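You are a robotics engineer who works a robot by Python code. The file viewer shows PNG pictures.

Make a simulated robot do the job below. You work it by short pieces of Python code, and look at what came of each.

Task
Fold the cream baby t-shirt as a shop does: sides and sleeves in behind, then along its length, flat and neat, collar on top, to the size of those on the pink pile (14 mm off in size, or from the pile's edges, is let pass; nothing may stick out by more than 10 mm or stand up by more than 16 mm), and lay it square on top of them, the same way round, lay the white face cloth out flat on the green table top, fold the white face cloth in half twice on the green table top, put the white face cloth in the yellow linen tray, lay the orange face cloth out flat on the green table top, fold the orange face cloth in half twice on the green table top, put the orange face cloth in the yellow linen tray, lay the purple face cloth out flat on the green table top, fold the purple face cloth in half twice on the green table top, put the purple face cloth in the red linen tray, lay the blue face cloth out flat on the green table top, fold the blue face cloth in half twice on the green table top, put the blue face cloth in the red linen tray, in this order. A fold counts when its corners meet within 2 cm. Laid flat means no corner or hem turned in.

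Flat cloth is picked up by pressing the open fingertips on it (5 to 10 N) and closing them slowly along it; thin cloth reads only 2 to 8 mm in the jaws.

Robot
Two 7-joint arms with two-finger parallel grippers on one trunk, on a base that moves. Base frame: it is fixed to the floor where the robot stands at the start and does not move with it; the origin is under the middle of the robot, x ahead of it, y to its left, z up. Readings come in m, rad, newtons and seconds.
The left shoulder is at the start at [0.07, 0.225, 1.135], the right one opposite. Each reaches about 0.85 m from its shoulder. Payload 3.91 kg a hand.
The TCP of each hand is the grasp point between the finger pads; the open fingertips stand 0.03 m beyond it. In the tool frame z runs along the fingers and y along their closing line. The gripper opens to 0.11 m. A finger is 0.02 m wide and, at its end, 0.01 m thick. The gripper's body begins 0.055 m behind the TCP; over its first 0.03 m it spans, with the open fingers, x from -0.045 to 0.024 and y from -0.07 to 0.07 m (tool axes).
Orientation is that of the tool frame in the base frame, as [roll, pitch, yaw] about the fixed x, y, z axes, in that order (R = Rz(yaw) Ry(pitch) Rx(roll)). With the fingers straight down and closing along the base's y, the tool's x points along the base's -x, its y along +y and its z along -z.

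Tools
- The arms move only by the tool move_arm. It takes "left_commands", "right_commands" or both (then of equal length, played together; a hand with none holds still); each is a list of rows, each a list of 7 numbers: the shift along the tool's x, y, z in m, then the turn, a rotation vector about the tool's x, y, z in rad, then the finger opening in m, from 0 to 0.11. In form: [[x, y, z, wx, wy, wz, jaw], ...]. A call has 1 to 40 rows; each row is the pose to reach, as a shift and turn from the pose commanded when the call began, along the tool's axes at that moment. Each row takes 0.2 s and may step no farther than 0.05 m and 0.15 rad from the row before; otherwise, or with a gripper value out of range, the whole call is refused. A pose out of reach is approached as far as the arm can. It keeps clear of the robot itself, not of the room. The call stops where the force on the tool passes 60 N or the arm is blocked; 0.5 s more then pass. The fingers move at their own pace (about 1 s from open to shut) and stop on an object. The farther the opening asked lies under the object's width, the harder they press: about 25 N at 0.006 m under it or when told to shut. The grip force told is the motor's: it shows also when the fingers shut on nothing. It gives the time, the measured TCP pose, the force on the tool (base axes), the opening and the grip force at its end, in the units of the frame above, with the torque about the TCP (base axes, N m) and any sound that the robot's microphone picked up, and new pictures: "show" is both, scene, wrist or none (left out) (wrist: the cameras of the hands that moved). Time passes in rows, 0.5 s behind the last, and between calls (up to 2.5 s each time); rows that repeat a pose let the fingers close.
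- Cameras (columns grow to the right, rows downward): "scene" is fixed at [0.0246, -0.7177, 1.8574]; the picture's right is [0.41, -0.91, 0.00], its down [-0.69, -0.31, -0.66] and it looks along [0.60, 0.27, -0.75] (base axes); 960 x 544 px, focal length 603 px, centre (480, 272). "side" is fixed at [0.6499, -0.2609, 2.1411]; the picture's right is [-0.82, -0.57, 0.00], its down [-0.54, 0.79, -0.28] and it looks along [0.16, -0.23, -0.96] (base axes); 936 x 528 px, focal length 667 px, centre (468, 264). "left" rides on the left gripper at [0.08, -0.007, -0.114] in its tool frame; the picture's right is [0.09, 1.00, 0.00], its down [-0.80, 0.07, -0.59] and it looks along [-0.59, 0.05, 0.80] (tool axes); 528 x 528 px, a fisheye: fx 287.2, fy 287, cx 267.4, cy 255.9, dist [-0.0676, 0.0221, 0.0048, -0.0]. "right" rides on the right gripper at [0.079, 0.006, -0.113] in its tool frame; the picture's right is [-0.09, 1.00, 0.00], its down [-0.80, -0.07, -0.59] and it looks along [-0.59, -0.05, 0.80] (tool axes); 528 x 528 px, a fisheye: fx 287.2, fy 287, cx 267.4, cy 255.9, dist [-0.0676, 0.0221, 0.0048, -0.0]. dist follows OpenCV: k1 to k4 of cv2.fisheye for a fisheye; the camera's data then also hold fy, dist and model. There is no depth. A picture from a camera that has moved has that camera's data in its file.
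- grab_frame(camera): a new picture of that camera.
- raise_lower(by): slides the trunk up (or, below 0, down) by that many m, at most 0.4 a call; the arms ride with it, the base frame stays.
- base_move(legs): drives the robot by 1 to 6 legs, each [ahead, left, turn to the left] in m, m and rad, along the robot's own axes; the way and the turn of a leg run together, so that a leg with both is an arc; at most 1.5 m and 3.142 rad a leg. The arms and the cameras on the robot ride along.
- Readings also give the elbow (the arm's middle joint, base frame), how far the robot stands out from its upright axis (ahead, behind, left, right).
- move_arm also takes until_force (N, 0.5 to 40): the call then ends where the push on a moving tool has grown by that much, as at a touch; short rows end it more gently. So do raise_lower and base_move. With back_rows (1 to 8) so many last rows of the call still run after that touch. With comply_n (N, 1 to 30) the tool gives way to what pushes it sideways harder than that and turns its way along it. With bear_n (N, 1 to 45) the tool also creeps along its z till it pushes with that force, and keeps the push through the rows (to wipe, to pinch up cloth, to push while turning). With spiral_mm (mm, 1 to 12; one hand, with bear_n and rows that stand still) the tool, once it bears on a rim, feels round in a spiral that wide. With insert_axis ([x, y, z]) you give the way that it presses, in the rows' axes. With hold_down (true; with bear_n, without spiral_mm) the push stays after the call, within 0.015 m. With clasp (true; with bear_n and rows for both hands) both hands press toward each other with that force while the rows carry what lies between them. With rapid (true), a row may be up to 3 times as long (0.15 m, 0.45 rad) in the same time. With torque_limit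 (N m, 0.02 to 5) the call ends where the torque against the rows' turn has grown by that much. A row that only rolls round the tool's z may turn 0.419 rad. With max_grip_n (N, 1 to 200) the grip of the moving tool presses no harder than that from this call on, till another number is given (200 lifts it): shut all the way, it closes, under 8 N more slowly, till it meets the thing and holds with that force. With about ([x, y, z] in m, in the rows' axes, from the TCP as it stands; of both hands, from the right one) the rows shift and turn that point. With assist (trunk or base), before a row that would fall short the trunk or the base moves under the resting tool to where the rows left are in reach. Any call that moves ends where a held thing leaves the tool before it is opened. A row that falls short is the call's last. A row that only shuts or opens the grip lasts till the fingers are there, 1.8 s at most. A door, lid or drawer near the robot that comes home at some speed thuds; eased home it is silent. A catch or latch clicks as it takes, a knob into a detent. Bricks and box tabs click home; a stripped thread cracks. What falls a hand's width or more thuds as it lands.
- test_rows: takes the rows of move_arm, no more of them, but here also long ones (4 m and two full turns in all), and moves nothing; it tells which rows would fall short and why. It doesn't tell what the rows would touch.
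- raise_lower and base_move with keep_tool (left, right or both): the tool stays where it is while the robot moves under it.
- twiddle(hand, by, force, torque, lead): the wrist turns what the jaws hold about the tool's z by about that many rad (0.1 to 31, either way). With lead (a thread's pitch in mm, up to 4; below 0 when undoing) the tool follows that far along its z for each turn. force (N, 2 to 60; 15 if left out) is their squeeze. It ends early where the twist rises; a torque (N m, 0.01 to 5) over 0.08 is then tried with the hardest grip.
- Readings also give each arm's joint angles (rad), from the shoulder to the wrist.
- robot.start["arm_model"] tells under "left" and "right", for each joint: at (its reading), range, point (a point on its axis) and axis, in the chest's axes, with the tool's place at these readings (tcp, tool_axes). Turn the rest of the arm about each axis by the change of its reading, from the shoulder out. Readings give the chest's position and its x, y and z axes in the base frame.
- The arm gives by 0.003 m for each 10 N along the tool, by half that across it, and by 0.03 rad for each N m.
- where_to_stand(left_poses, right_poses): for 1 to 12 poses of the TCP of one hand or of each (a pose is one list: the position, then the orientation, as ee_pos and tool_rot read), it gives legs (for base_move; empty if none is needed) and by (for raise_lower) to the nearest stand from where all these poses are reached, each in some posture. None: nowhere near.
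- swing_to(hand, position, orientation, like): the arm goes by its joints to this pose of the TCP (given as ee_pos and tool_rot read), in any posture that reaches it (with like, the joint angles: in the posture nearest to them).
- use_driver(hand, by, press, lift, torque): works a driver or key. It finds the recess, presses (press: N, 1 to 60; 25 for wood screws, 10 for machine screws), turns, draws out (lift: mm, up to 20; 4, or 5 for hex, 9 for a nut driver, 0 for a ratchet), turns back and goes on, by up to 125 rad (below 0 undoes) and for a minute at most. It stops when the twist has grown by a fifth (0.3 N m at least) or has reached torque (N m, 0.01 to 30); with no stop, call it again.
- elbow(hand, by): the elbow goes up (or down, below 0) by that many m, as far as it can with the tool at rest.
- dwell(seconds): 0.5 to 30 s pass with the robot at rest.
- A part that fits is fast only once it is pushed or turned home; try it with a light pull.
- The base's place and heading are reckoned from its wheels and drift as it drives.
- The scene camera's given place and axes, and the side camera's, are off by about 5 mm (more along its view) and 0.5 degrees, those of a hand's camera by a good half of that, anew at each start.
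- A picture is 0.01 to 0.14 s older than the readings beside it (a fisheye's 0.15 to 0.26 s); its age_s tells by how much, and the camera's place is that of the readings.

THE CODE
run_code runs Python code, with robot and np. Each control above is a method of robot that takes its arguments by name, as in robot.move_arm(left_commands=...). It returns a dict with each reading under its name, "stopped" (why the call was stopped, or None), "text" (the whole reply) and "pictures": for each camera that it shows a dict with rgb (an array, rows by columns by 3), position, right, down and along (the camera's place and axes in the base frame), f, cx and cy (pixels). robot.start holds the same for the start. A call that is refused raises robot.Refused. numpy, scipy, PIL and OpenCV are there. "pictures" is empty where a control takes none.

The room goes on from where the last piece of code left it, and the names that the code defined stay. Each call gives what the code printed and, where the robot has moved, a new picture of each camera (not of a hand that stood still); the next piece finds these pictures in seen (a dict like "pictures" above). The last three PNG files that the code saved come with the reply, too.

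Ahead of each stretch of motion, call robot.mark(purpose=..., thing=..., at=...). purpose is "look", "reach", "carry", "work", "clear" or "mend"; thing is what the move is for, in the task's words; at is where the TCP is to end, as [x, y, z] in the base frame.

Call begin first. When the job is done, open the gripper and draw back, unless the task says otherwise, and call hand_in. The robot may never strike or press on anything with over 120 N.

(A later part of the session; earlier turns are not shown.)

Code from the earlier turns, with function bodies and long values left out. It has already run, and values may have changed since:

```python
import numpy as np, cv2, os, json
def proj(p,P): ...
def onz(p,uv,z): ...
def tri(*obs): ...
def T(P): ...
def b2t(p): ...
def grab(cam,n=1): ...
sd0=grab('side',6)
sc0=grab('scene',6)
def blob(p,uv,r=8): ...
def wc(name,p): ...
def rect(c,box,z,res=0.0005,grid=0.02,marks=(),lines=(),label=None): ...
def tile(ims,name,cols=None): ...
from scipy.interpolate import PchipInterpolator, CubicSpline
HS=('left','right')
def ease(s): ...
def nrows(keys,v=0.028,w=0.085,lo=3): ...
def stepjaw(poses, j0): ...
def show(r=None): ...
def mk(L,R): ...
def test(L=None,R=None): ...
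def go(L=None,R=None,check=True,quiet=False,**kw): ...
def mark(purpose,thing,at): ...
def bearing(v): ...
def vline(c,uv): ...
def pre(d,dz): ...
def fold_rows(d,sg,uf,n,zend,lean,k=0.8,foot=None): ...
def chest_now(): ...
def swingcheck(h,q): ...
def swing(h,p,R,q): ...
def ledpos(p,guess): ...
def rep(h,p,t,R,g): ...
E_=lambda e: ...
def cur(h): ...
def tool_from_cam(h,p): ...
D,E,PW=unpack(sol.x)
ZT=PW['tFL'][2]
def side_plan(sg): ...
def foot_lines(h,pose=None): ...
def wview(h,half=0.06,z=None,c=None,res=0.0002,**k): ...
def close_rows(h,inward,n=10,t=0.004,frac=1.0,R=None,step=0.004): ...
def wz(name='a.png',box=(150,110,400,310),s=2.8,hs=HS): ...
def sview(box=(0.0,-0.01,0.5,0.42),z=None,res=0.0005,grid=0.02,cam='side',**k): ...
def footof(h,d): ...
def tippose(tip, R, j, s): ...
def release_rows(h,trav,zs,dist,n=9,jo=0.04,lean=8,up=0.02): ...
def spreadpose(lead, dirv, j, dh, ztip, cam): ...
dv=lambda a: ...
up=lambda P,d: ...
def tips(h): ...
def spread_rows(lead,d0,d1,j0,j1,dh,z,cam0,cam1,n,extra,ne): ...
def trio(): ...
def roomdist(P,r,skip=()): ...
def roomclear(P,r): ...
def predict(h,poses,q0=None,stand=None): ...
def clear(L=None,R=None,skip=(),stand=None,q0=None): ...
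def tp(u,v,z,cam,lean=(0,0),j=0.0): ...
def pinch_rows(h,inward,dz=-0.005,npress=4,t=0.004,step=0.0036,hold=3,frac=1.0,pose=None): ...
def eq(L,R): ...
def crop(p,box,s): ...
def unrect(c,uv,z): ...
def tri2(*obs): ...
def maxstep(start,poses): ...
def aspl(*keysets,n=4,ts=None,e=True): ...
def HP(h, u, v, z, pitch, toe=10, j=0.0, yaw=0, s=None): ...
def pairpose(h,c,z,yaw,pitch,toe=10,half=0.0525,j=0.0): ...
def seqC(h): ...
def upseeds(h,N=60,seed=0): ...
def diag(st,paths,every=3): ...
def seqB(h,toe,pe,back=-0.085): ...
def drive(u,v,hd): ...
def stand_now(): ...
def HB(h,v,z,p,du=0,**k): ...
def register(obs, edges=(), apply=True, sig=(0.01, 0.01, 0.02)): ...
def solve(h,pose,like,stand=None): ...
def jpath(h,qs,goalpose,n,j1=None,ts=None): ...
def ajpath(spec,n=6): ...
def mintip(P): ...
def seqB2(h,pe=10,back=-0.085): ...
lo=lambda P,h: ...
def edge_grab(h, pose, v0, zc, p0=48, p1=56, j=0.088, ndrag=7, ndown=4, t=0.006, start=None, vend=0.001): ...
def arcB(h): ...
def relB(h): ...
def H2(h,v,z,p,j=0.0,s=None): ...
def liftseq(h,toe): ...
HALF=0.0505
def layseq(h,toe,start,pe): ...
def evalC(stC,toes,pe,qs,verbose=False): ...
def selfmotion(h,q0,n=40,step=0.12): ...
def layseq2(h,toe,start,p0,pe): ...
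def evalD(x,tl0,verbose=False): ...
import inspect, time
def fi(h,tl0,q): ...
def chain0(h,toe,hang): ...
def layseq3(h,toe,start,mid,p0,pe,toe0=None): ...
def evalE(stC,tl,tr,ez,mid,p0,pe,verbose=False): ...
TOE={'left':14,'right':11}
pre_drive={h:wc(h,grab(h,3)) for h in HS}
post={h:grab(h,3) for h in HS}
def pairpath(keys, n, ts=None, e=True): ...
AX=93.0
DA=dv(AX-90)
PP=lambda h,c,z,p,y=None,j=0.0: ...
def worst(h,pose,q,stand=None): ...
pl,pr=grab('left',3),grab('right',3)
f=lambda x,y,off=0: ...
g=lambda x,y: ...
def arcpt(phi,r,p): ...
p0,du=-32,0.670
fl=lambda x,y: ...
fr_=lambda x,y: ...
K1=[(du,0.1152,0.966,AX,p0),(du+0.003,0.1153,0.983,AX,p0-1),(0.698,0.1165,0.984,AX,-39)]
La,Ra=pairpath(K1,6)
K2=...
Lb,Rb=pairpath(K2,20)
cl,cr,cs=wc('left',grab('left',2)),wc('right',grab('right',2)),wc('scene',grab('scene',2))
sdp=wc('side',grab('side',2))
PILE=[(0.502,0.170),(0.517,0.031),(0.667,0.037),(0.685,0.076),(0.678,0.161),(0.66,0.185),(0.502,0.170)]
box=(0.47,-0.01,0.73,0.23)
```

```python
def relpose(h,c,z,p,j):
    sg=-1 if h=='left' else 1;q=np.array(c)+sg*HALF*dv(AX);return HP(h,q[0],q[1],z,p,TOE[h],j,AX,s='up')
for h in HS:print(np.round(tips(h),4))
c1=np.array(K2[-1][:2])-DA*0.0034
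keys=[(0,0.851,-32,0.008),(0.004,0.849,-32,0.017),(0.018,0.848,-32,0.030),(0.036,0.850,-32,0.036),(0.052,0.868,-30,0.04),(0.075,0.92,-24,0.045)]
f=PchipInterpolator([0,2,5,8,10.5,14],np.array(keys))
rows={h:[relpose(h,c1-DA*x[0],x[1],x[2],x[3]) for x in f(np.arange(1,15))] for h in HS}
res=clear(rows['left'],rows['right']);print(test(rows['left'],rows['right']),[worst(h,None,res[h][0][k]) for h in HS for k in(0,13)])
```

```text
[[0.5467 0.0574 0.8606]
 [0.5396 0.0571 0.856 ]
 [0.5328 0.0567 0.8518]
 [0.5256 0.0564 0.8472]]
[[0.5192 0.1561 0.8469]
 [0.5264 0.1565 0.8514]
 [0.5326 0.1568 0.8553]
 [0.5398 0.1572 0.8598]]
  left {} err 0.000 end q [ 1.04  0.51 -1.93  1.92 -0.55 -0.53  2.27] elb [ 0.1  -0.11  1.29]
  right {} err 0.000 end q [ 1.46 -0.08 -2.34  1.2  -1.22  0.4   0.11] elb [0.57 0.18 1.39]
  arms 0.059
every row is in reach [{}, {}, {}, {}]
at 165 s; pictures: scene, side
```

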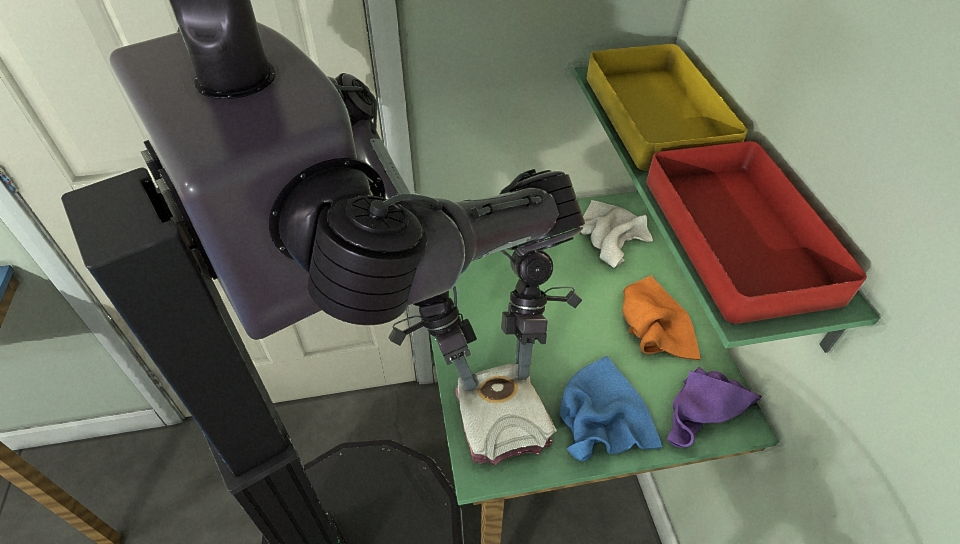

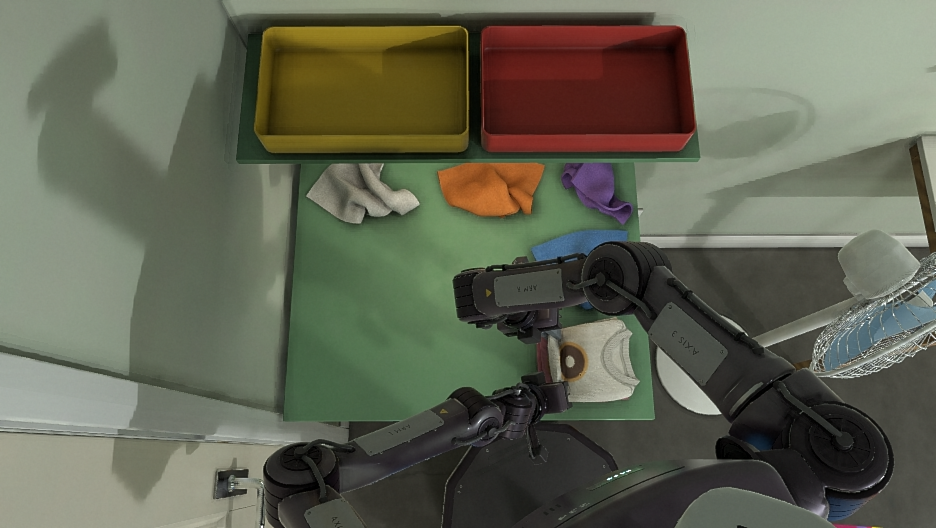

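```python
for h in HS:
    P=rows[h];js=[p[2] for p in P]
    rows[h]=[(cur(h)[0],cur(h)[1],0.016)]+[(p,R,max(0.016,js[min(i+1,len(js)-1)])) for i,(p,R,j) in enumerate(P)]
mark('clear','cream baby t-shirt',rows['left'][-1][0])
go(rows['left'],rows['right'])
cl,cr,cs=wc('left',grab('left',2)),wc('right',grab('right',2)),wc('scene',grab('scene',3));sdp=wc('side',grab('side',3))
tile([rect(c,box,0.85,0.0003,lines=[PILE]) for c in(cs,sdp)],'a.png')
tile([crop(cl,(40,40,340,300),3),crop(cr,(190,40,490,300),3)],'b.png')
```

```text
> left joints allow a turn about the tool's z of: [5.76, -2.443]
  > right joints allow a turn about the tool's z of: [2.967, -3.142]
  > stops so far: 1
L tcp [0.4683 0.0472 0.9546] cam 279 lean [-22.2 -15.1] jaw 0.0448 gf 0.0 F [-0.3 -1.1 -2.4] q [ 1.02  0.52 -1.91  1.92 -0.56 -0.55  2.27] elb [ 0.1  -0.11  1.28]
R tcp [0.4602 0.1607 0.9562] cam 88 lean [-23.8   9.8] jaw 0.0445 gf 0.0 F [ 3.2  3.5 -0.5] q [ 1.42 -0.02 -2.23  1.2  -1.3   0.31  0.07] elb [0.58 0.18 1.37]
at 170 s; pictures: scene, right, left, side, a.png, b.png
```

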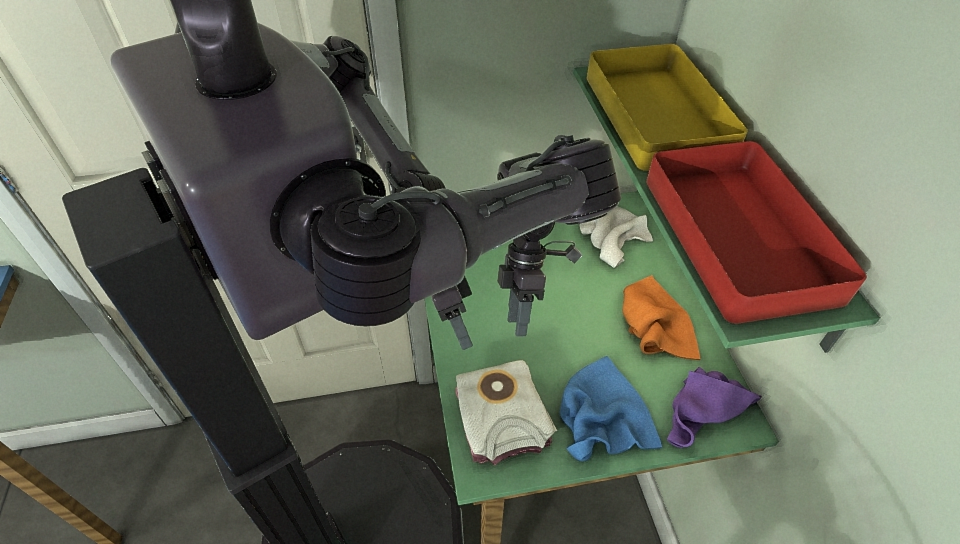

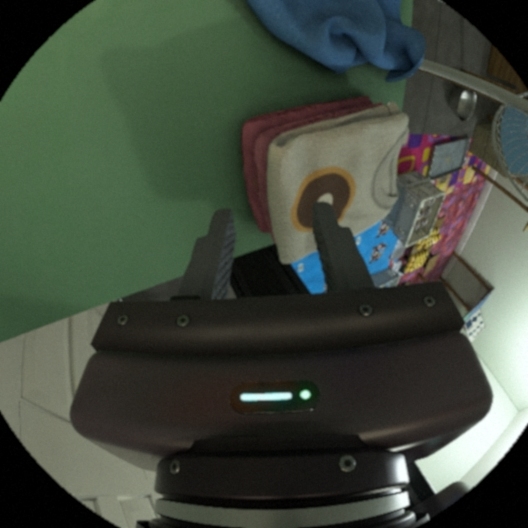

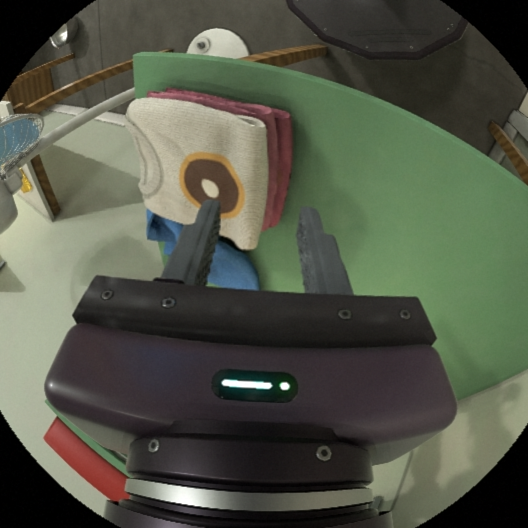

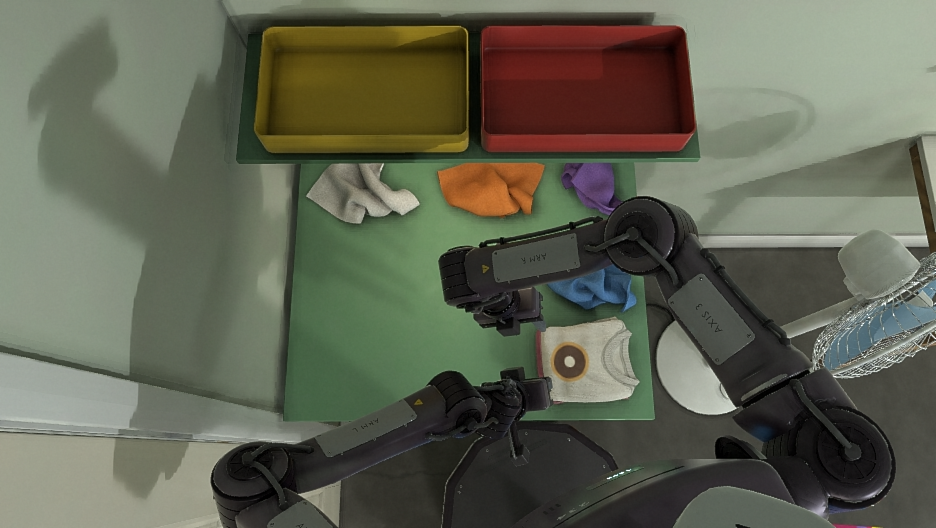

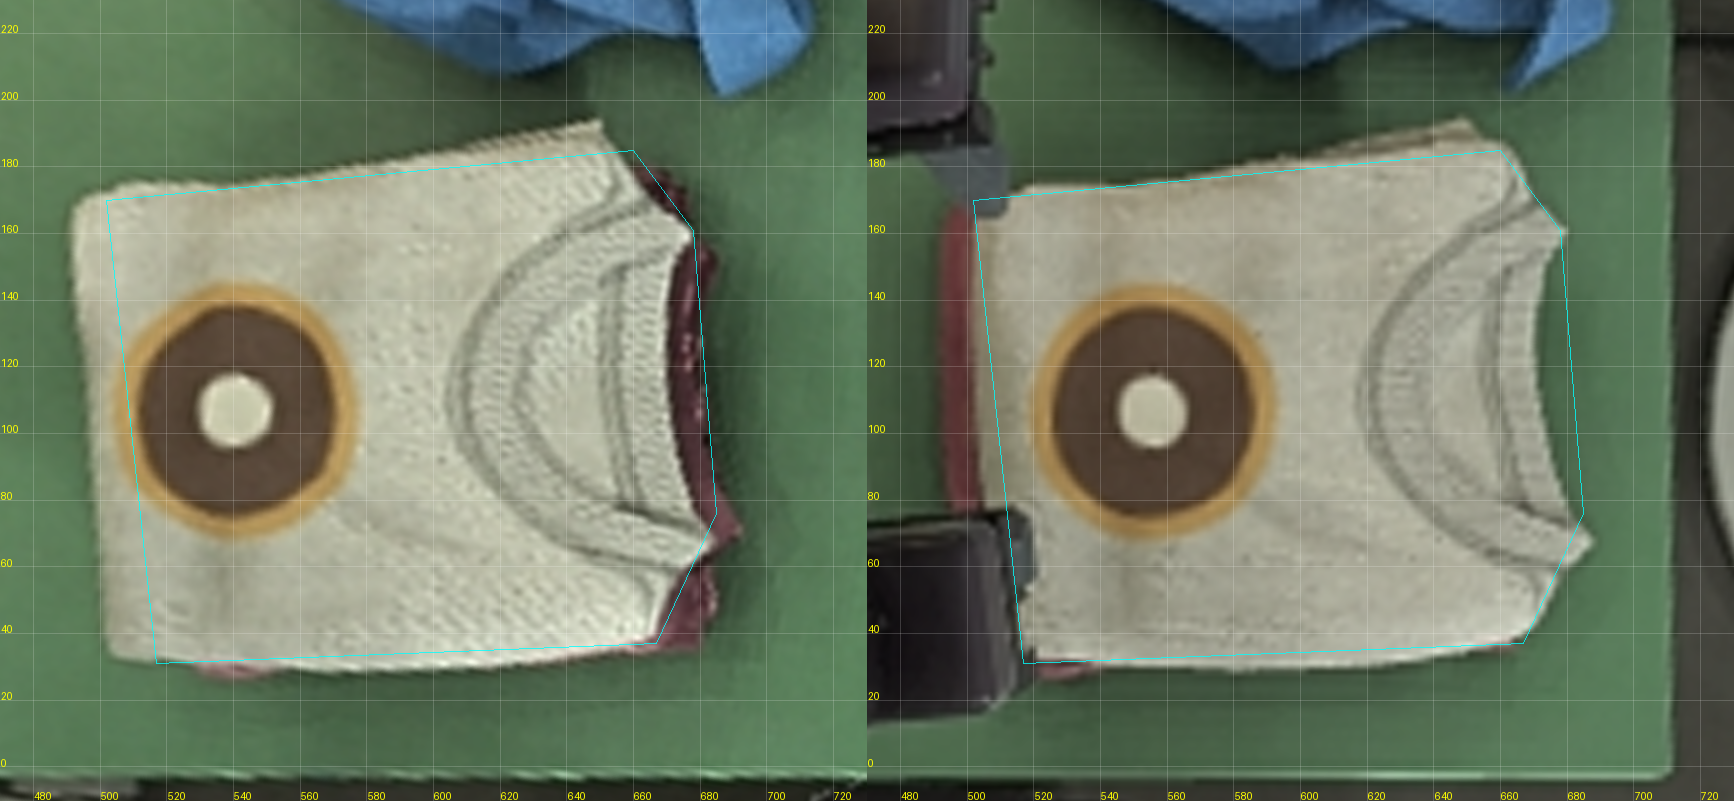

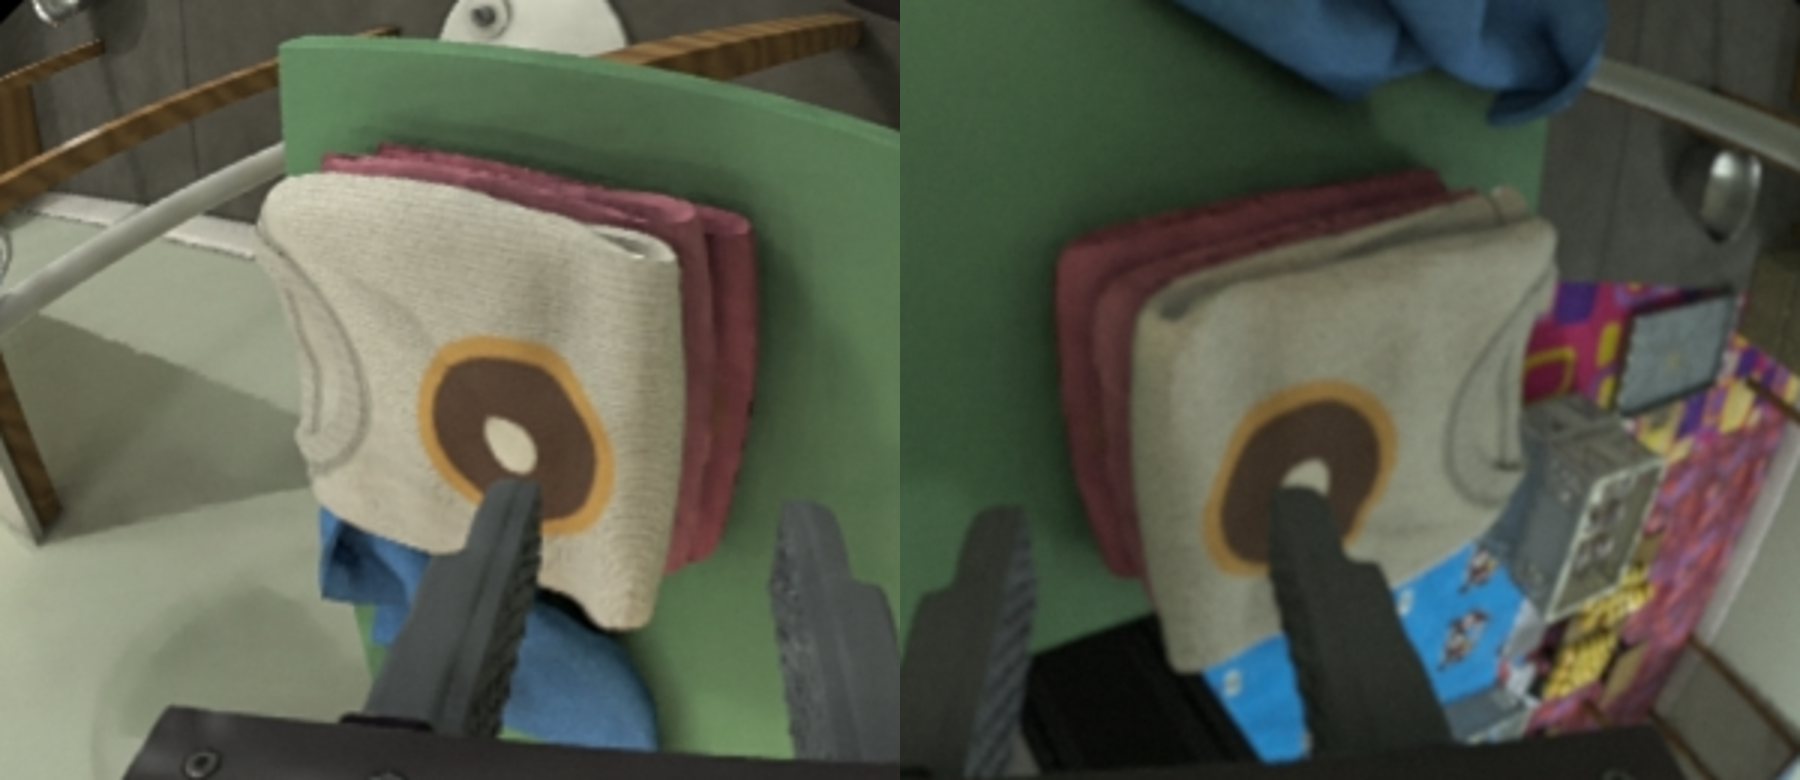

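```python
from scipy import ndimage as ndi
def sweep(cams,box,zs,res=0.0006,sig=5):
    u0,v0,u1,v1=box;us=np.arange(u0,u1,res);vs=np.arange(v1,v0,-res);U,V=np.meshgrid(us,vs);S=[]
    for z in zs:
        I=[]
        for c in cams:
            uv=proj(c,np.stack([U,V,np.full_like(U,z)],-1)).astype(np.float32)
            g=np.log(cv2.remap(c['rgb'],uv[...,0],uv[...,1],cv2.INTER_LINEAR).astype(np.float32).mean(-1)+5)
            I.append(ndi.gaussian_filter(g,2)-ndi.gaussian_filter(g,7))
        s=0;n=0
        for i in range(len(I)):
            for k in range(i):
                s=s+ndi.gaussian_filter(I[i]*I[k],sig)/np.sqrt((ndi.gaussian_filter(I[i]**2,sig)+2e-5)*(ndi.gaussian_filter(I[k]**2,sig)+2e-5));n+=1
        S.append(s/n)
    S=np.array(S);return us,vs,np.array(zs)[S.argmax(0)],S.max(0)
us,vs,Z,Sm=sweep([cs,sdp],(0.49,0.02,0.70,0.2),np.arange(0.83,0.89,0.001),sig=10)
for i in range(20,len(vs),25):print('%.3f'%vs[i],' '.join('%3d'%round((Z[i,k]-0.8)*1000) if Sm[i,k]>0.6 else '  .' for k in range(20,len(us),20)))
print('     ',' '.join('%3d'%round(us[k]*1000) for k in range(20,len(us),20)))
b1=blob(cs,proj(cs,(0.541,0.107,0.85)),7);b2=blob(sdp,proj(sdp,(0.556,0.107,0.85)),7);print(tri((cs,b1),(sdp,b2)))
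b1=blob(wc('scene',sc0),proj(cs,PW['dot']),7);b2=blob(wc('side',sd0),proj(sdp,PW['dot']),7);print('pink dot',tri((cs,b1),(sdp,b2)))
us,vs,Z0,Sm0=sweep([wc('scene',sc0),wc('side',sd0)],(0.49,0.02,0.70,0.2),np.arange(0.80,0.86,0.001),sig=10)
for i in range(20,len(vs),25):print('%.3f'%vs[i],' '.join('%3d'%round((Z0[i,k]-0.8)*1000) if Sm0[i,k]>0.6 else '  .' for k in range(20,len(us),20)))
```

```text
0.188   .   .  50  53  58  56  55  50  55  53  51  51  51   .  62   .   .
0.173   .  67  65  61  59  58  57  52  58  59  69  71  62  61  59  55  53
0.158   .  72  66  66  65  62  65  67  69  67  67  67  66  61  53  53  53
0.143  62  62  67  68  68  69  70  70  70  67  67  67   .   .  52  53  42
0.128  59   .  68  68  69  69  70  70  71  67  67  66  56  53  51  52  38
0.113  58   .  69  71  71  70  71  71  71  67  67  64  56  53  51  52  37
0.098  58   .  69  71  71  70  70  71  71  68  67  65  61  56  53  53  40
0.083   .   .  69  70  71  71  71  70  69  67  67  66  63  59  54  53  39
0.068   .   .  76  68  69  71  71  70  67  67  67  66  66  64  58  55  54
0.053   .   .  72  66  66  68  69  68   .   .   .  66  65  60  57  57  55
0.038   .  70  70  62  66  57  68  39  40  46  50  47  48  49   .   .   .
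0.023   .   .  62  30  37  57  69  41  47  50  51  47  46  45  44   .   .
      502 514 526 538 550 562 574 586 598 610 622 634 646 658 670 682 694
(array([0.5525, 0.1038, 0.8704]), [np.float64(4.302990849179553e-05), np.float64(4.30299084917193e-05)])
pink dot (array([0.5518, 0.1034, 0.8353]), [np.float64(0.0001026173276543156), np.float64(0.00010261732765432146)])
0.188  15  26  27  23  31  25  33  32  34  35  32  29  38   .   .   .   .
0.173   .  38  41  42  34  29  34  35  35  36  37  37  36  35  34  34   .
0.158  33  38  41  41  39  40  40  40  38  36  35  35  35  35  35  35  24
0.143  32   .  41  41  40  38  38  37  37  36  36  35  35  35  35  35  28
0.128  33  34  40  40  39  37  37  37  37  37  37  36  34  34  33  32  31
0.113  32  37  38  36  36  36  36  37  37  38  37  35  32  30  29  29  29
0.098  32  35  36  35  35  36  36  37  38  39  38  38  34  31  29  29  30
0.083   .  33  37  38  37  38  38  38  39  40  40  39  38  35  31  30  30
0.068  18  32  39  40  40  39  39  39  39  39  39  39  38  36  31  30  30
0.053  19  33   .  41  42  41  40  40  40  40  40  40  38  34  33  32  31
0.038   .  33  33  29  23  40  39  39  40  40  38  33  33  35  35   .   .
0.023   .  33  33  27  22  30  39  45  57  46  36  32  31  33  34   .   .
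at 170 s; pictures: none, as the robot has not moved
```

```python
SC0,SD0=wc('scene',sc0),wc('side',sd0)
bw=(0.0,0.38,0.28,0.61)
ims=[rect(c,bw,ZT+0.01,0.00045,label=n) for n,c in[('scene',SC0),('side',sdp),('left pre',pre_drive['left']),('right pre',pre_drive['right']),('left post',wc('left',post['left'])),('right post',wc('right',post['right']))]]
tile(ims,'a.png',3)
def around(c,P,r,s):
    x,y=proj(c,P);return crop(c,(int(x-r),int(y-r),int(x+r),int(y+r)),s)
Pw=(0.13,0.49,0.81)
tile([around(SC0,Pw,50,6),around(pre_drive['left'],Pw,75,4),around(pre_drive['right'],Pw,60,5),around(wc('left',post['left']),Pw,75,4),around(wc('right',post['right']),Pw,60,5),around(wc('left',pl),Pw,60,5)],'b.png',3)
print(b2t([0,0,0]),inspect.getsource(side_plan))
```

```text
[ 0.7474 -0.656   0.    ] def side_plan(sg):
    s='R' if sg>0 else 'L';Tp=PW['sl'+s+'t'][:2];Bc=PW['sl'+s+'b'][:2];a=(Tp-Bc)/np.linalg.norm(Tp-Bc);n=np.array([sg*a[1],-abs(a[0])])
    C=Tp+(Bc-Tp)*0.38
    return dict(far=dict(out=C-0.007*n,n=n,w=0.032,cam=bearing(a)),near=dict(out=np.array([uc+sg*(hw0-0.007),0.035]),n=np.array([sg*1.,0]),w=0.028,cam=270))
at 170 s; pictures: a.png, b.png
```

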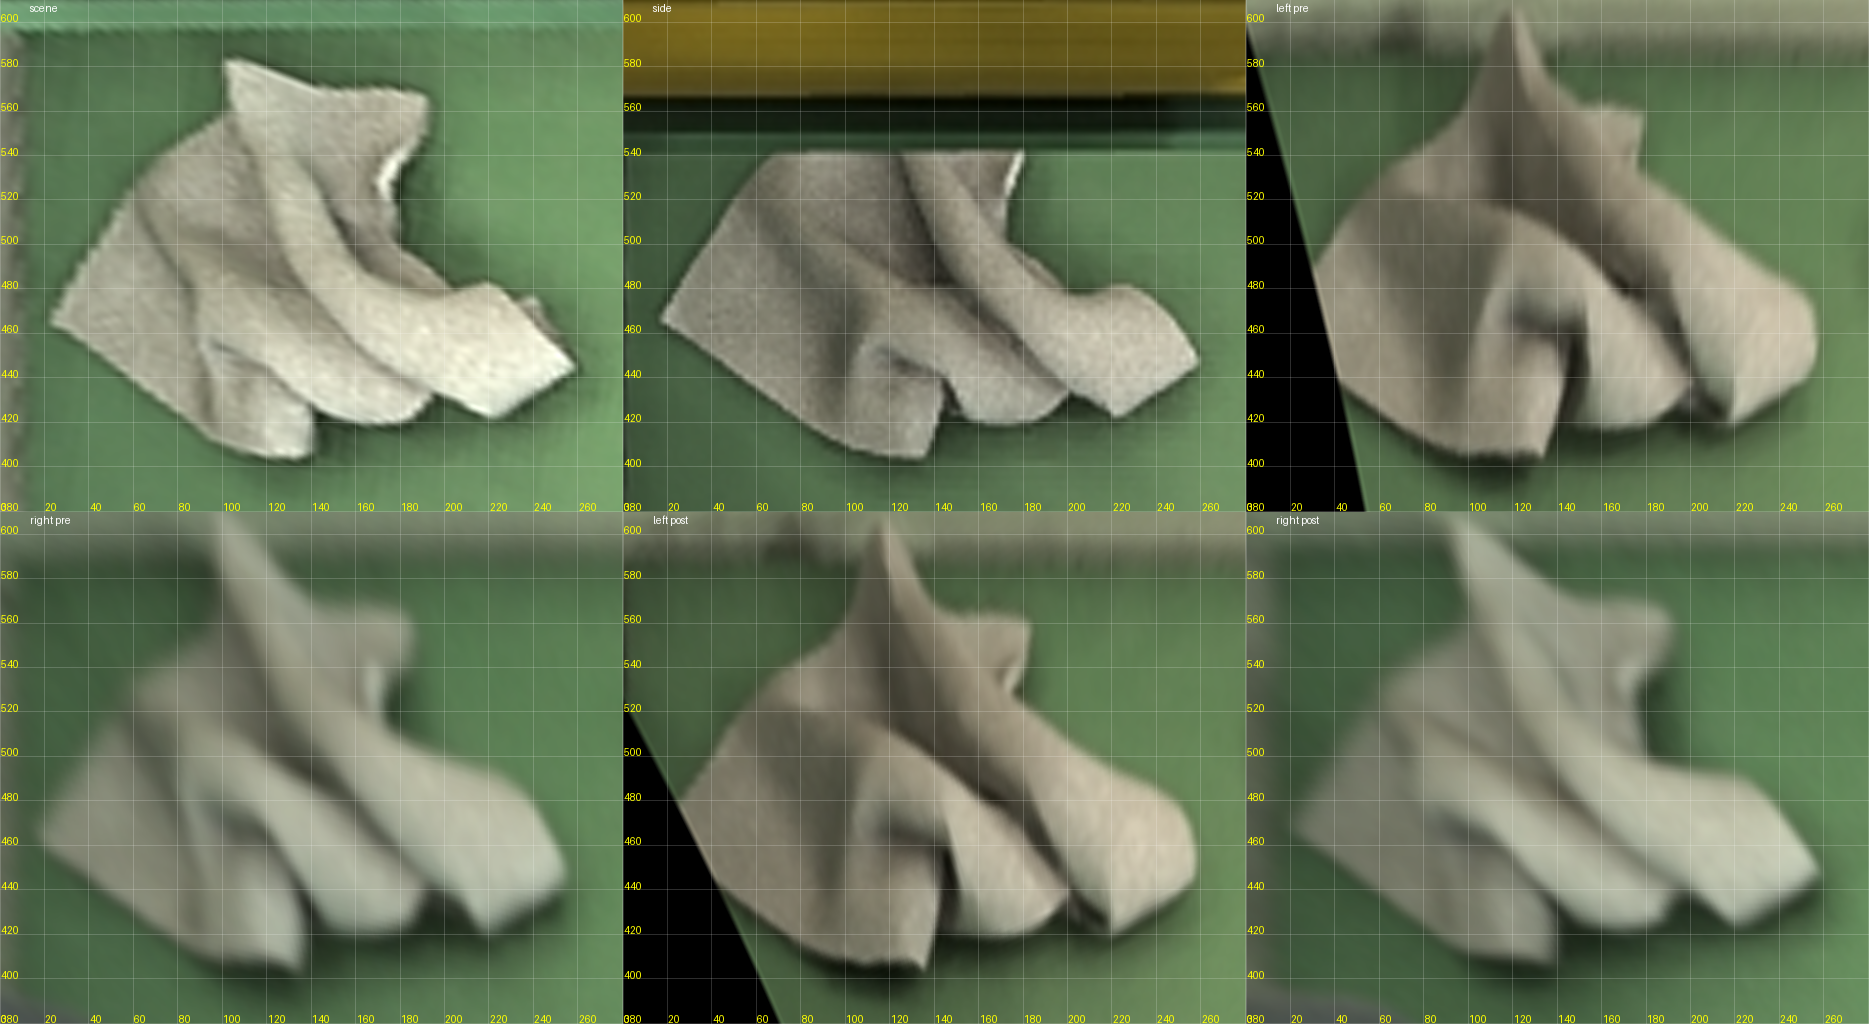

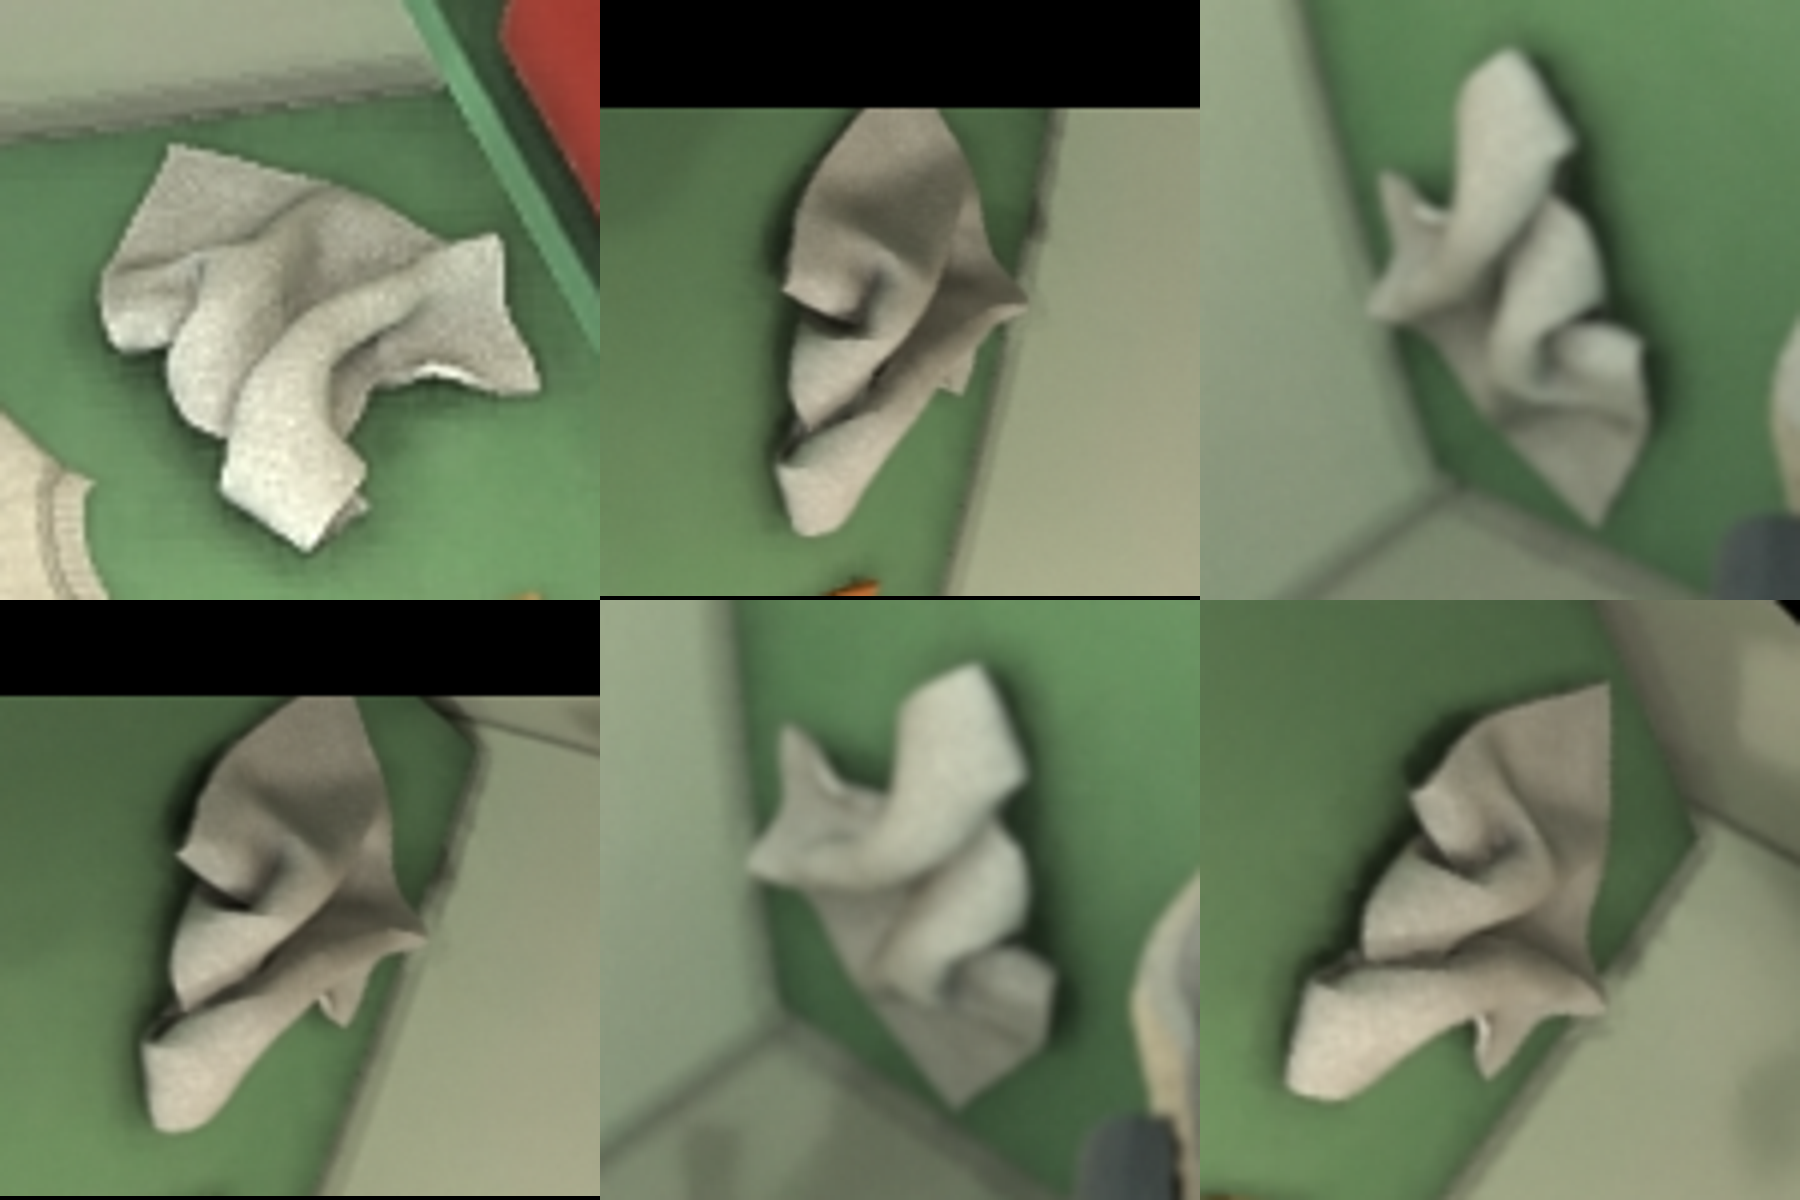

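```python
def patpose(h,z,j=0.06):return pairpose(h,(0.574,0.105),z,AX,0,TOE[h],0.038,j)
ks={h:[cur(h),(lambda P:(P[0],P[1],0.06))(pairpose(h,(0.545,0.104),0.915,AX,-6,TOE[h],0.041)),patpose(h,0.878)] for h in HS}
L,R=aspl(ks['left'],ks['right'],n=6)
L2,R2=[[patpose(h,z) for z in np.linspace(0.874,0.846,8)] for h in HS]
res=clear(L+L2,R+R2);print(len(L),test(L+L2,R+R2),[worst(h,None,res[h][0][k]) for h in HS for k in(0,5)])
for h in HS:print(np.round(res[h][0][:len(L)],2))
```

```text
left {} err 0.000 end q [ 0.84 -0.19 -1.96  1.27 -0.97 -0.83  2.56] elb [ 0.3  -0.04  1.23]
  right {} err 0.000 end q [ 1.26  0.6  -2.22  1.6  -0.79 -0.08 -0.22] elb [0.77 0.21 1.34]
  arms 0.034
6 every row is in reach [{}, {}, {}, {}]
[[ 1.02  0.43 -1.9   1.89 -0.65 -0.61  2.34]
 [ 1.01  0.29 -1.87  1.83 -0.8  -0.71  2.47]
 [ 0.97  0.13 -1.84  1.72 -0.98 -0.79  2.6 ]
 [ 0.93 -0.02 -1.83  1.59 -1.11 -0.83  2.68]
 [ 0.89 -0.13 -1.87  1.45 -1.12 -0.85  2.67]
 [ 0.87 -0.18 -1.89  1.36 -1.1  -0.86  2.65]]
[[ 1.42  0.08 -2.19  1.3  -1.27  0.23  0.07]
 [ 1.41  0.25 -2.14  1.47 -1.2   0.11  0.06]
 [ 1.4   0.42 -2.13  1.62 -1.11  0.02  0.01]
 [ 1.39  0.55 -2.16  1.71 -1.01 -0.04 -0.06]
 [ 1.36  0.62 -2.19  1.71 -0.91 -0.08 -0.14]
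 [ 1.33  0.65 -2.21  1.7  -0.85 -0.09 -0.19]]
at 170 s; pictures: scene, side
```

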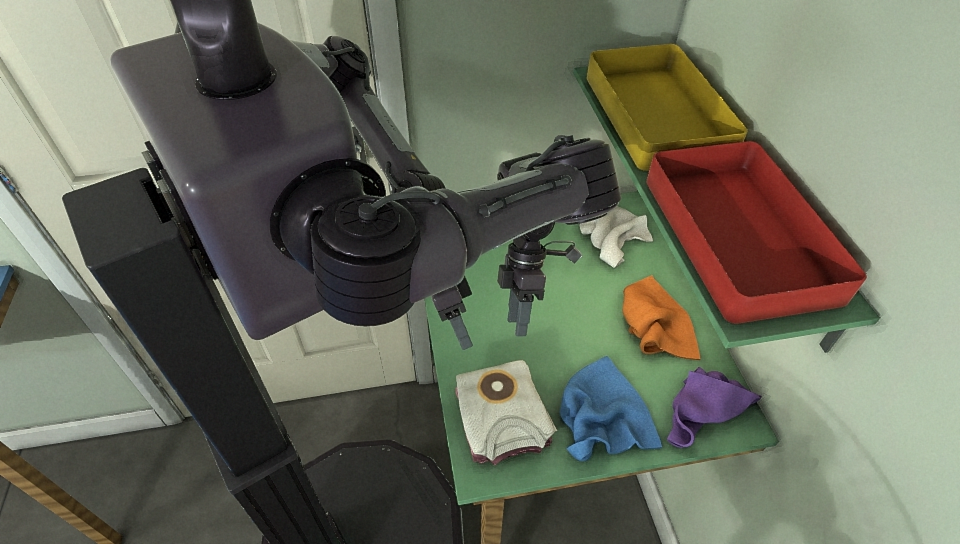

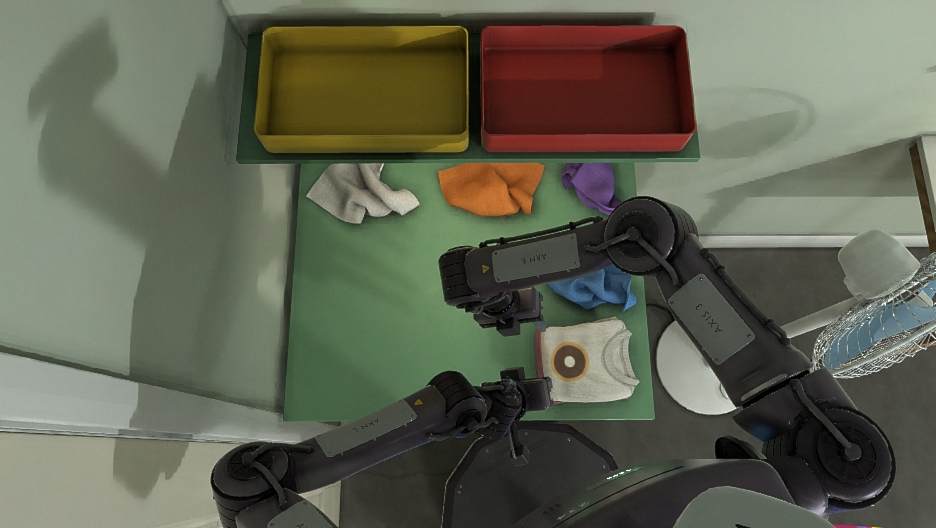

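```python
mark('work','cream baby t-shirt',patpose('left',0.85)[0])
Lp,Rp=[[patpose(h,z) for z in(0.868,0.859,0.853,0.850,0.850,0.856,0.87,0.893,0.915,0.925)] for h in HS]
go(L+Lp,R+Rp)
cl,cr,cs=wc('left',grab('left',2)),wc('right',grab('right',2)),wc('scene',grab('scene',3));sdp=wc('side',grab('side',3))
tile([rect(c,box,0.865,0.0003,lines=[PILE]) for c in(cs,sdp)],'a.png')
tile([crop(c,(100,60,430,320),2.8) for c in(cl,cr)],'b.png')
us,vs,Z,Sm=sweep([cs,cl],(0.49,0.02,0.70,0.2),np.arange(0.83,0.89,0.001),sig=10)
for i in range(20,len(vs),25):print('%.3f'%vs[i],' '.join('%3d'%round((Z[i,k]-0.8)*1000) if Sm[i,k]>0.7 else '  .' for k in range(20,len(us),20)))
```

```text
> left joints allow a turn about the tool's z of: [2.269, -3.142]
  > right joints allow a turn about the tool's z of: [3.316, -2.967]
  > stops so far: 1
L tcp [0.5757 0.0598 0.9541] cam 273 lean [  1.  -14.2] jaw 0.0599 gf 0.1 F [-0.6 -0.5 -1.7] q [ 0.79 -0.13 -1.68  1.48 -1.36 -1.01  2.71] elb [ 0.29 -0.05  1.22]
R tcp [0.5735 0.1487 0.9546] cam 93 lean [-0.8 11.1] jaw 0.0595 gf 0.0 F [ 0.6  3.3 -1. ] q [ 1.37  0.75 -2.08  1.83 -1.01 -0.12 -0.15] elb [0.81 0.21 1.37]
0.188   .   .   .   .   .   .   .   .  61  62   .   .   .   .   .   .   .
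0.173   .   .   .   .   .   .   .  61  61  62   .   .   .   .   .   .   .
0.158   .   .   .   .   .   .   .   .   .   .   .   .   .   .  53  53   .
0.143   .   .   .   .   .   .   .   .   .   .   .   .   .   .  52   .   .
0.128   .   .   .  63  66  67  68  70   .   .   .   .   .   .  51   .   .
0.113   .   .   .  67  68  69  70  70  69  68   .   .   .  35  51   .   .
0.098   .   .   .  72  71  70  71  71  70   .   .  46   .   .  52  52   .
0.083   .   .   .   .   .   .   .   .   .  65  65  64   .   .   .  52   .
0.068   .   .   .   .   .   .   .   .   .  65  64  63  63   .   .  53   .
0.053   .  73   .   .   .   .   .   .   .   .   .  64  63   .   .   .   .
0.038   .   .   .   .   .  60  60  60  60  60  59  57  56  55   .   .   .
0.023   .   .   .   .  65  63  40  38  34  31  30  30   .  57   .   .   .
at 175 s; pictures: scene, right, left, side, a.png, b.png
```

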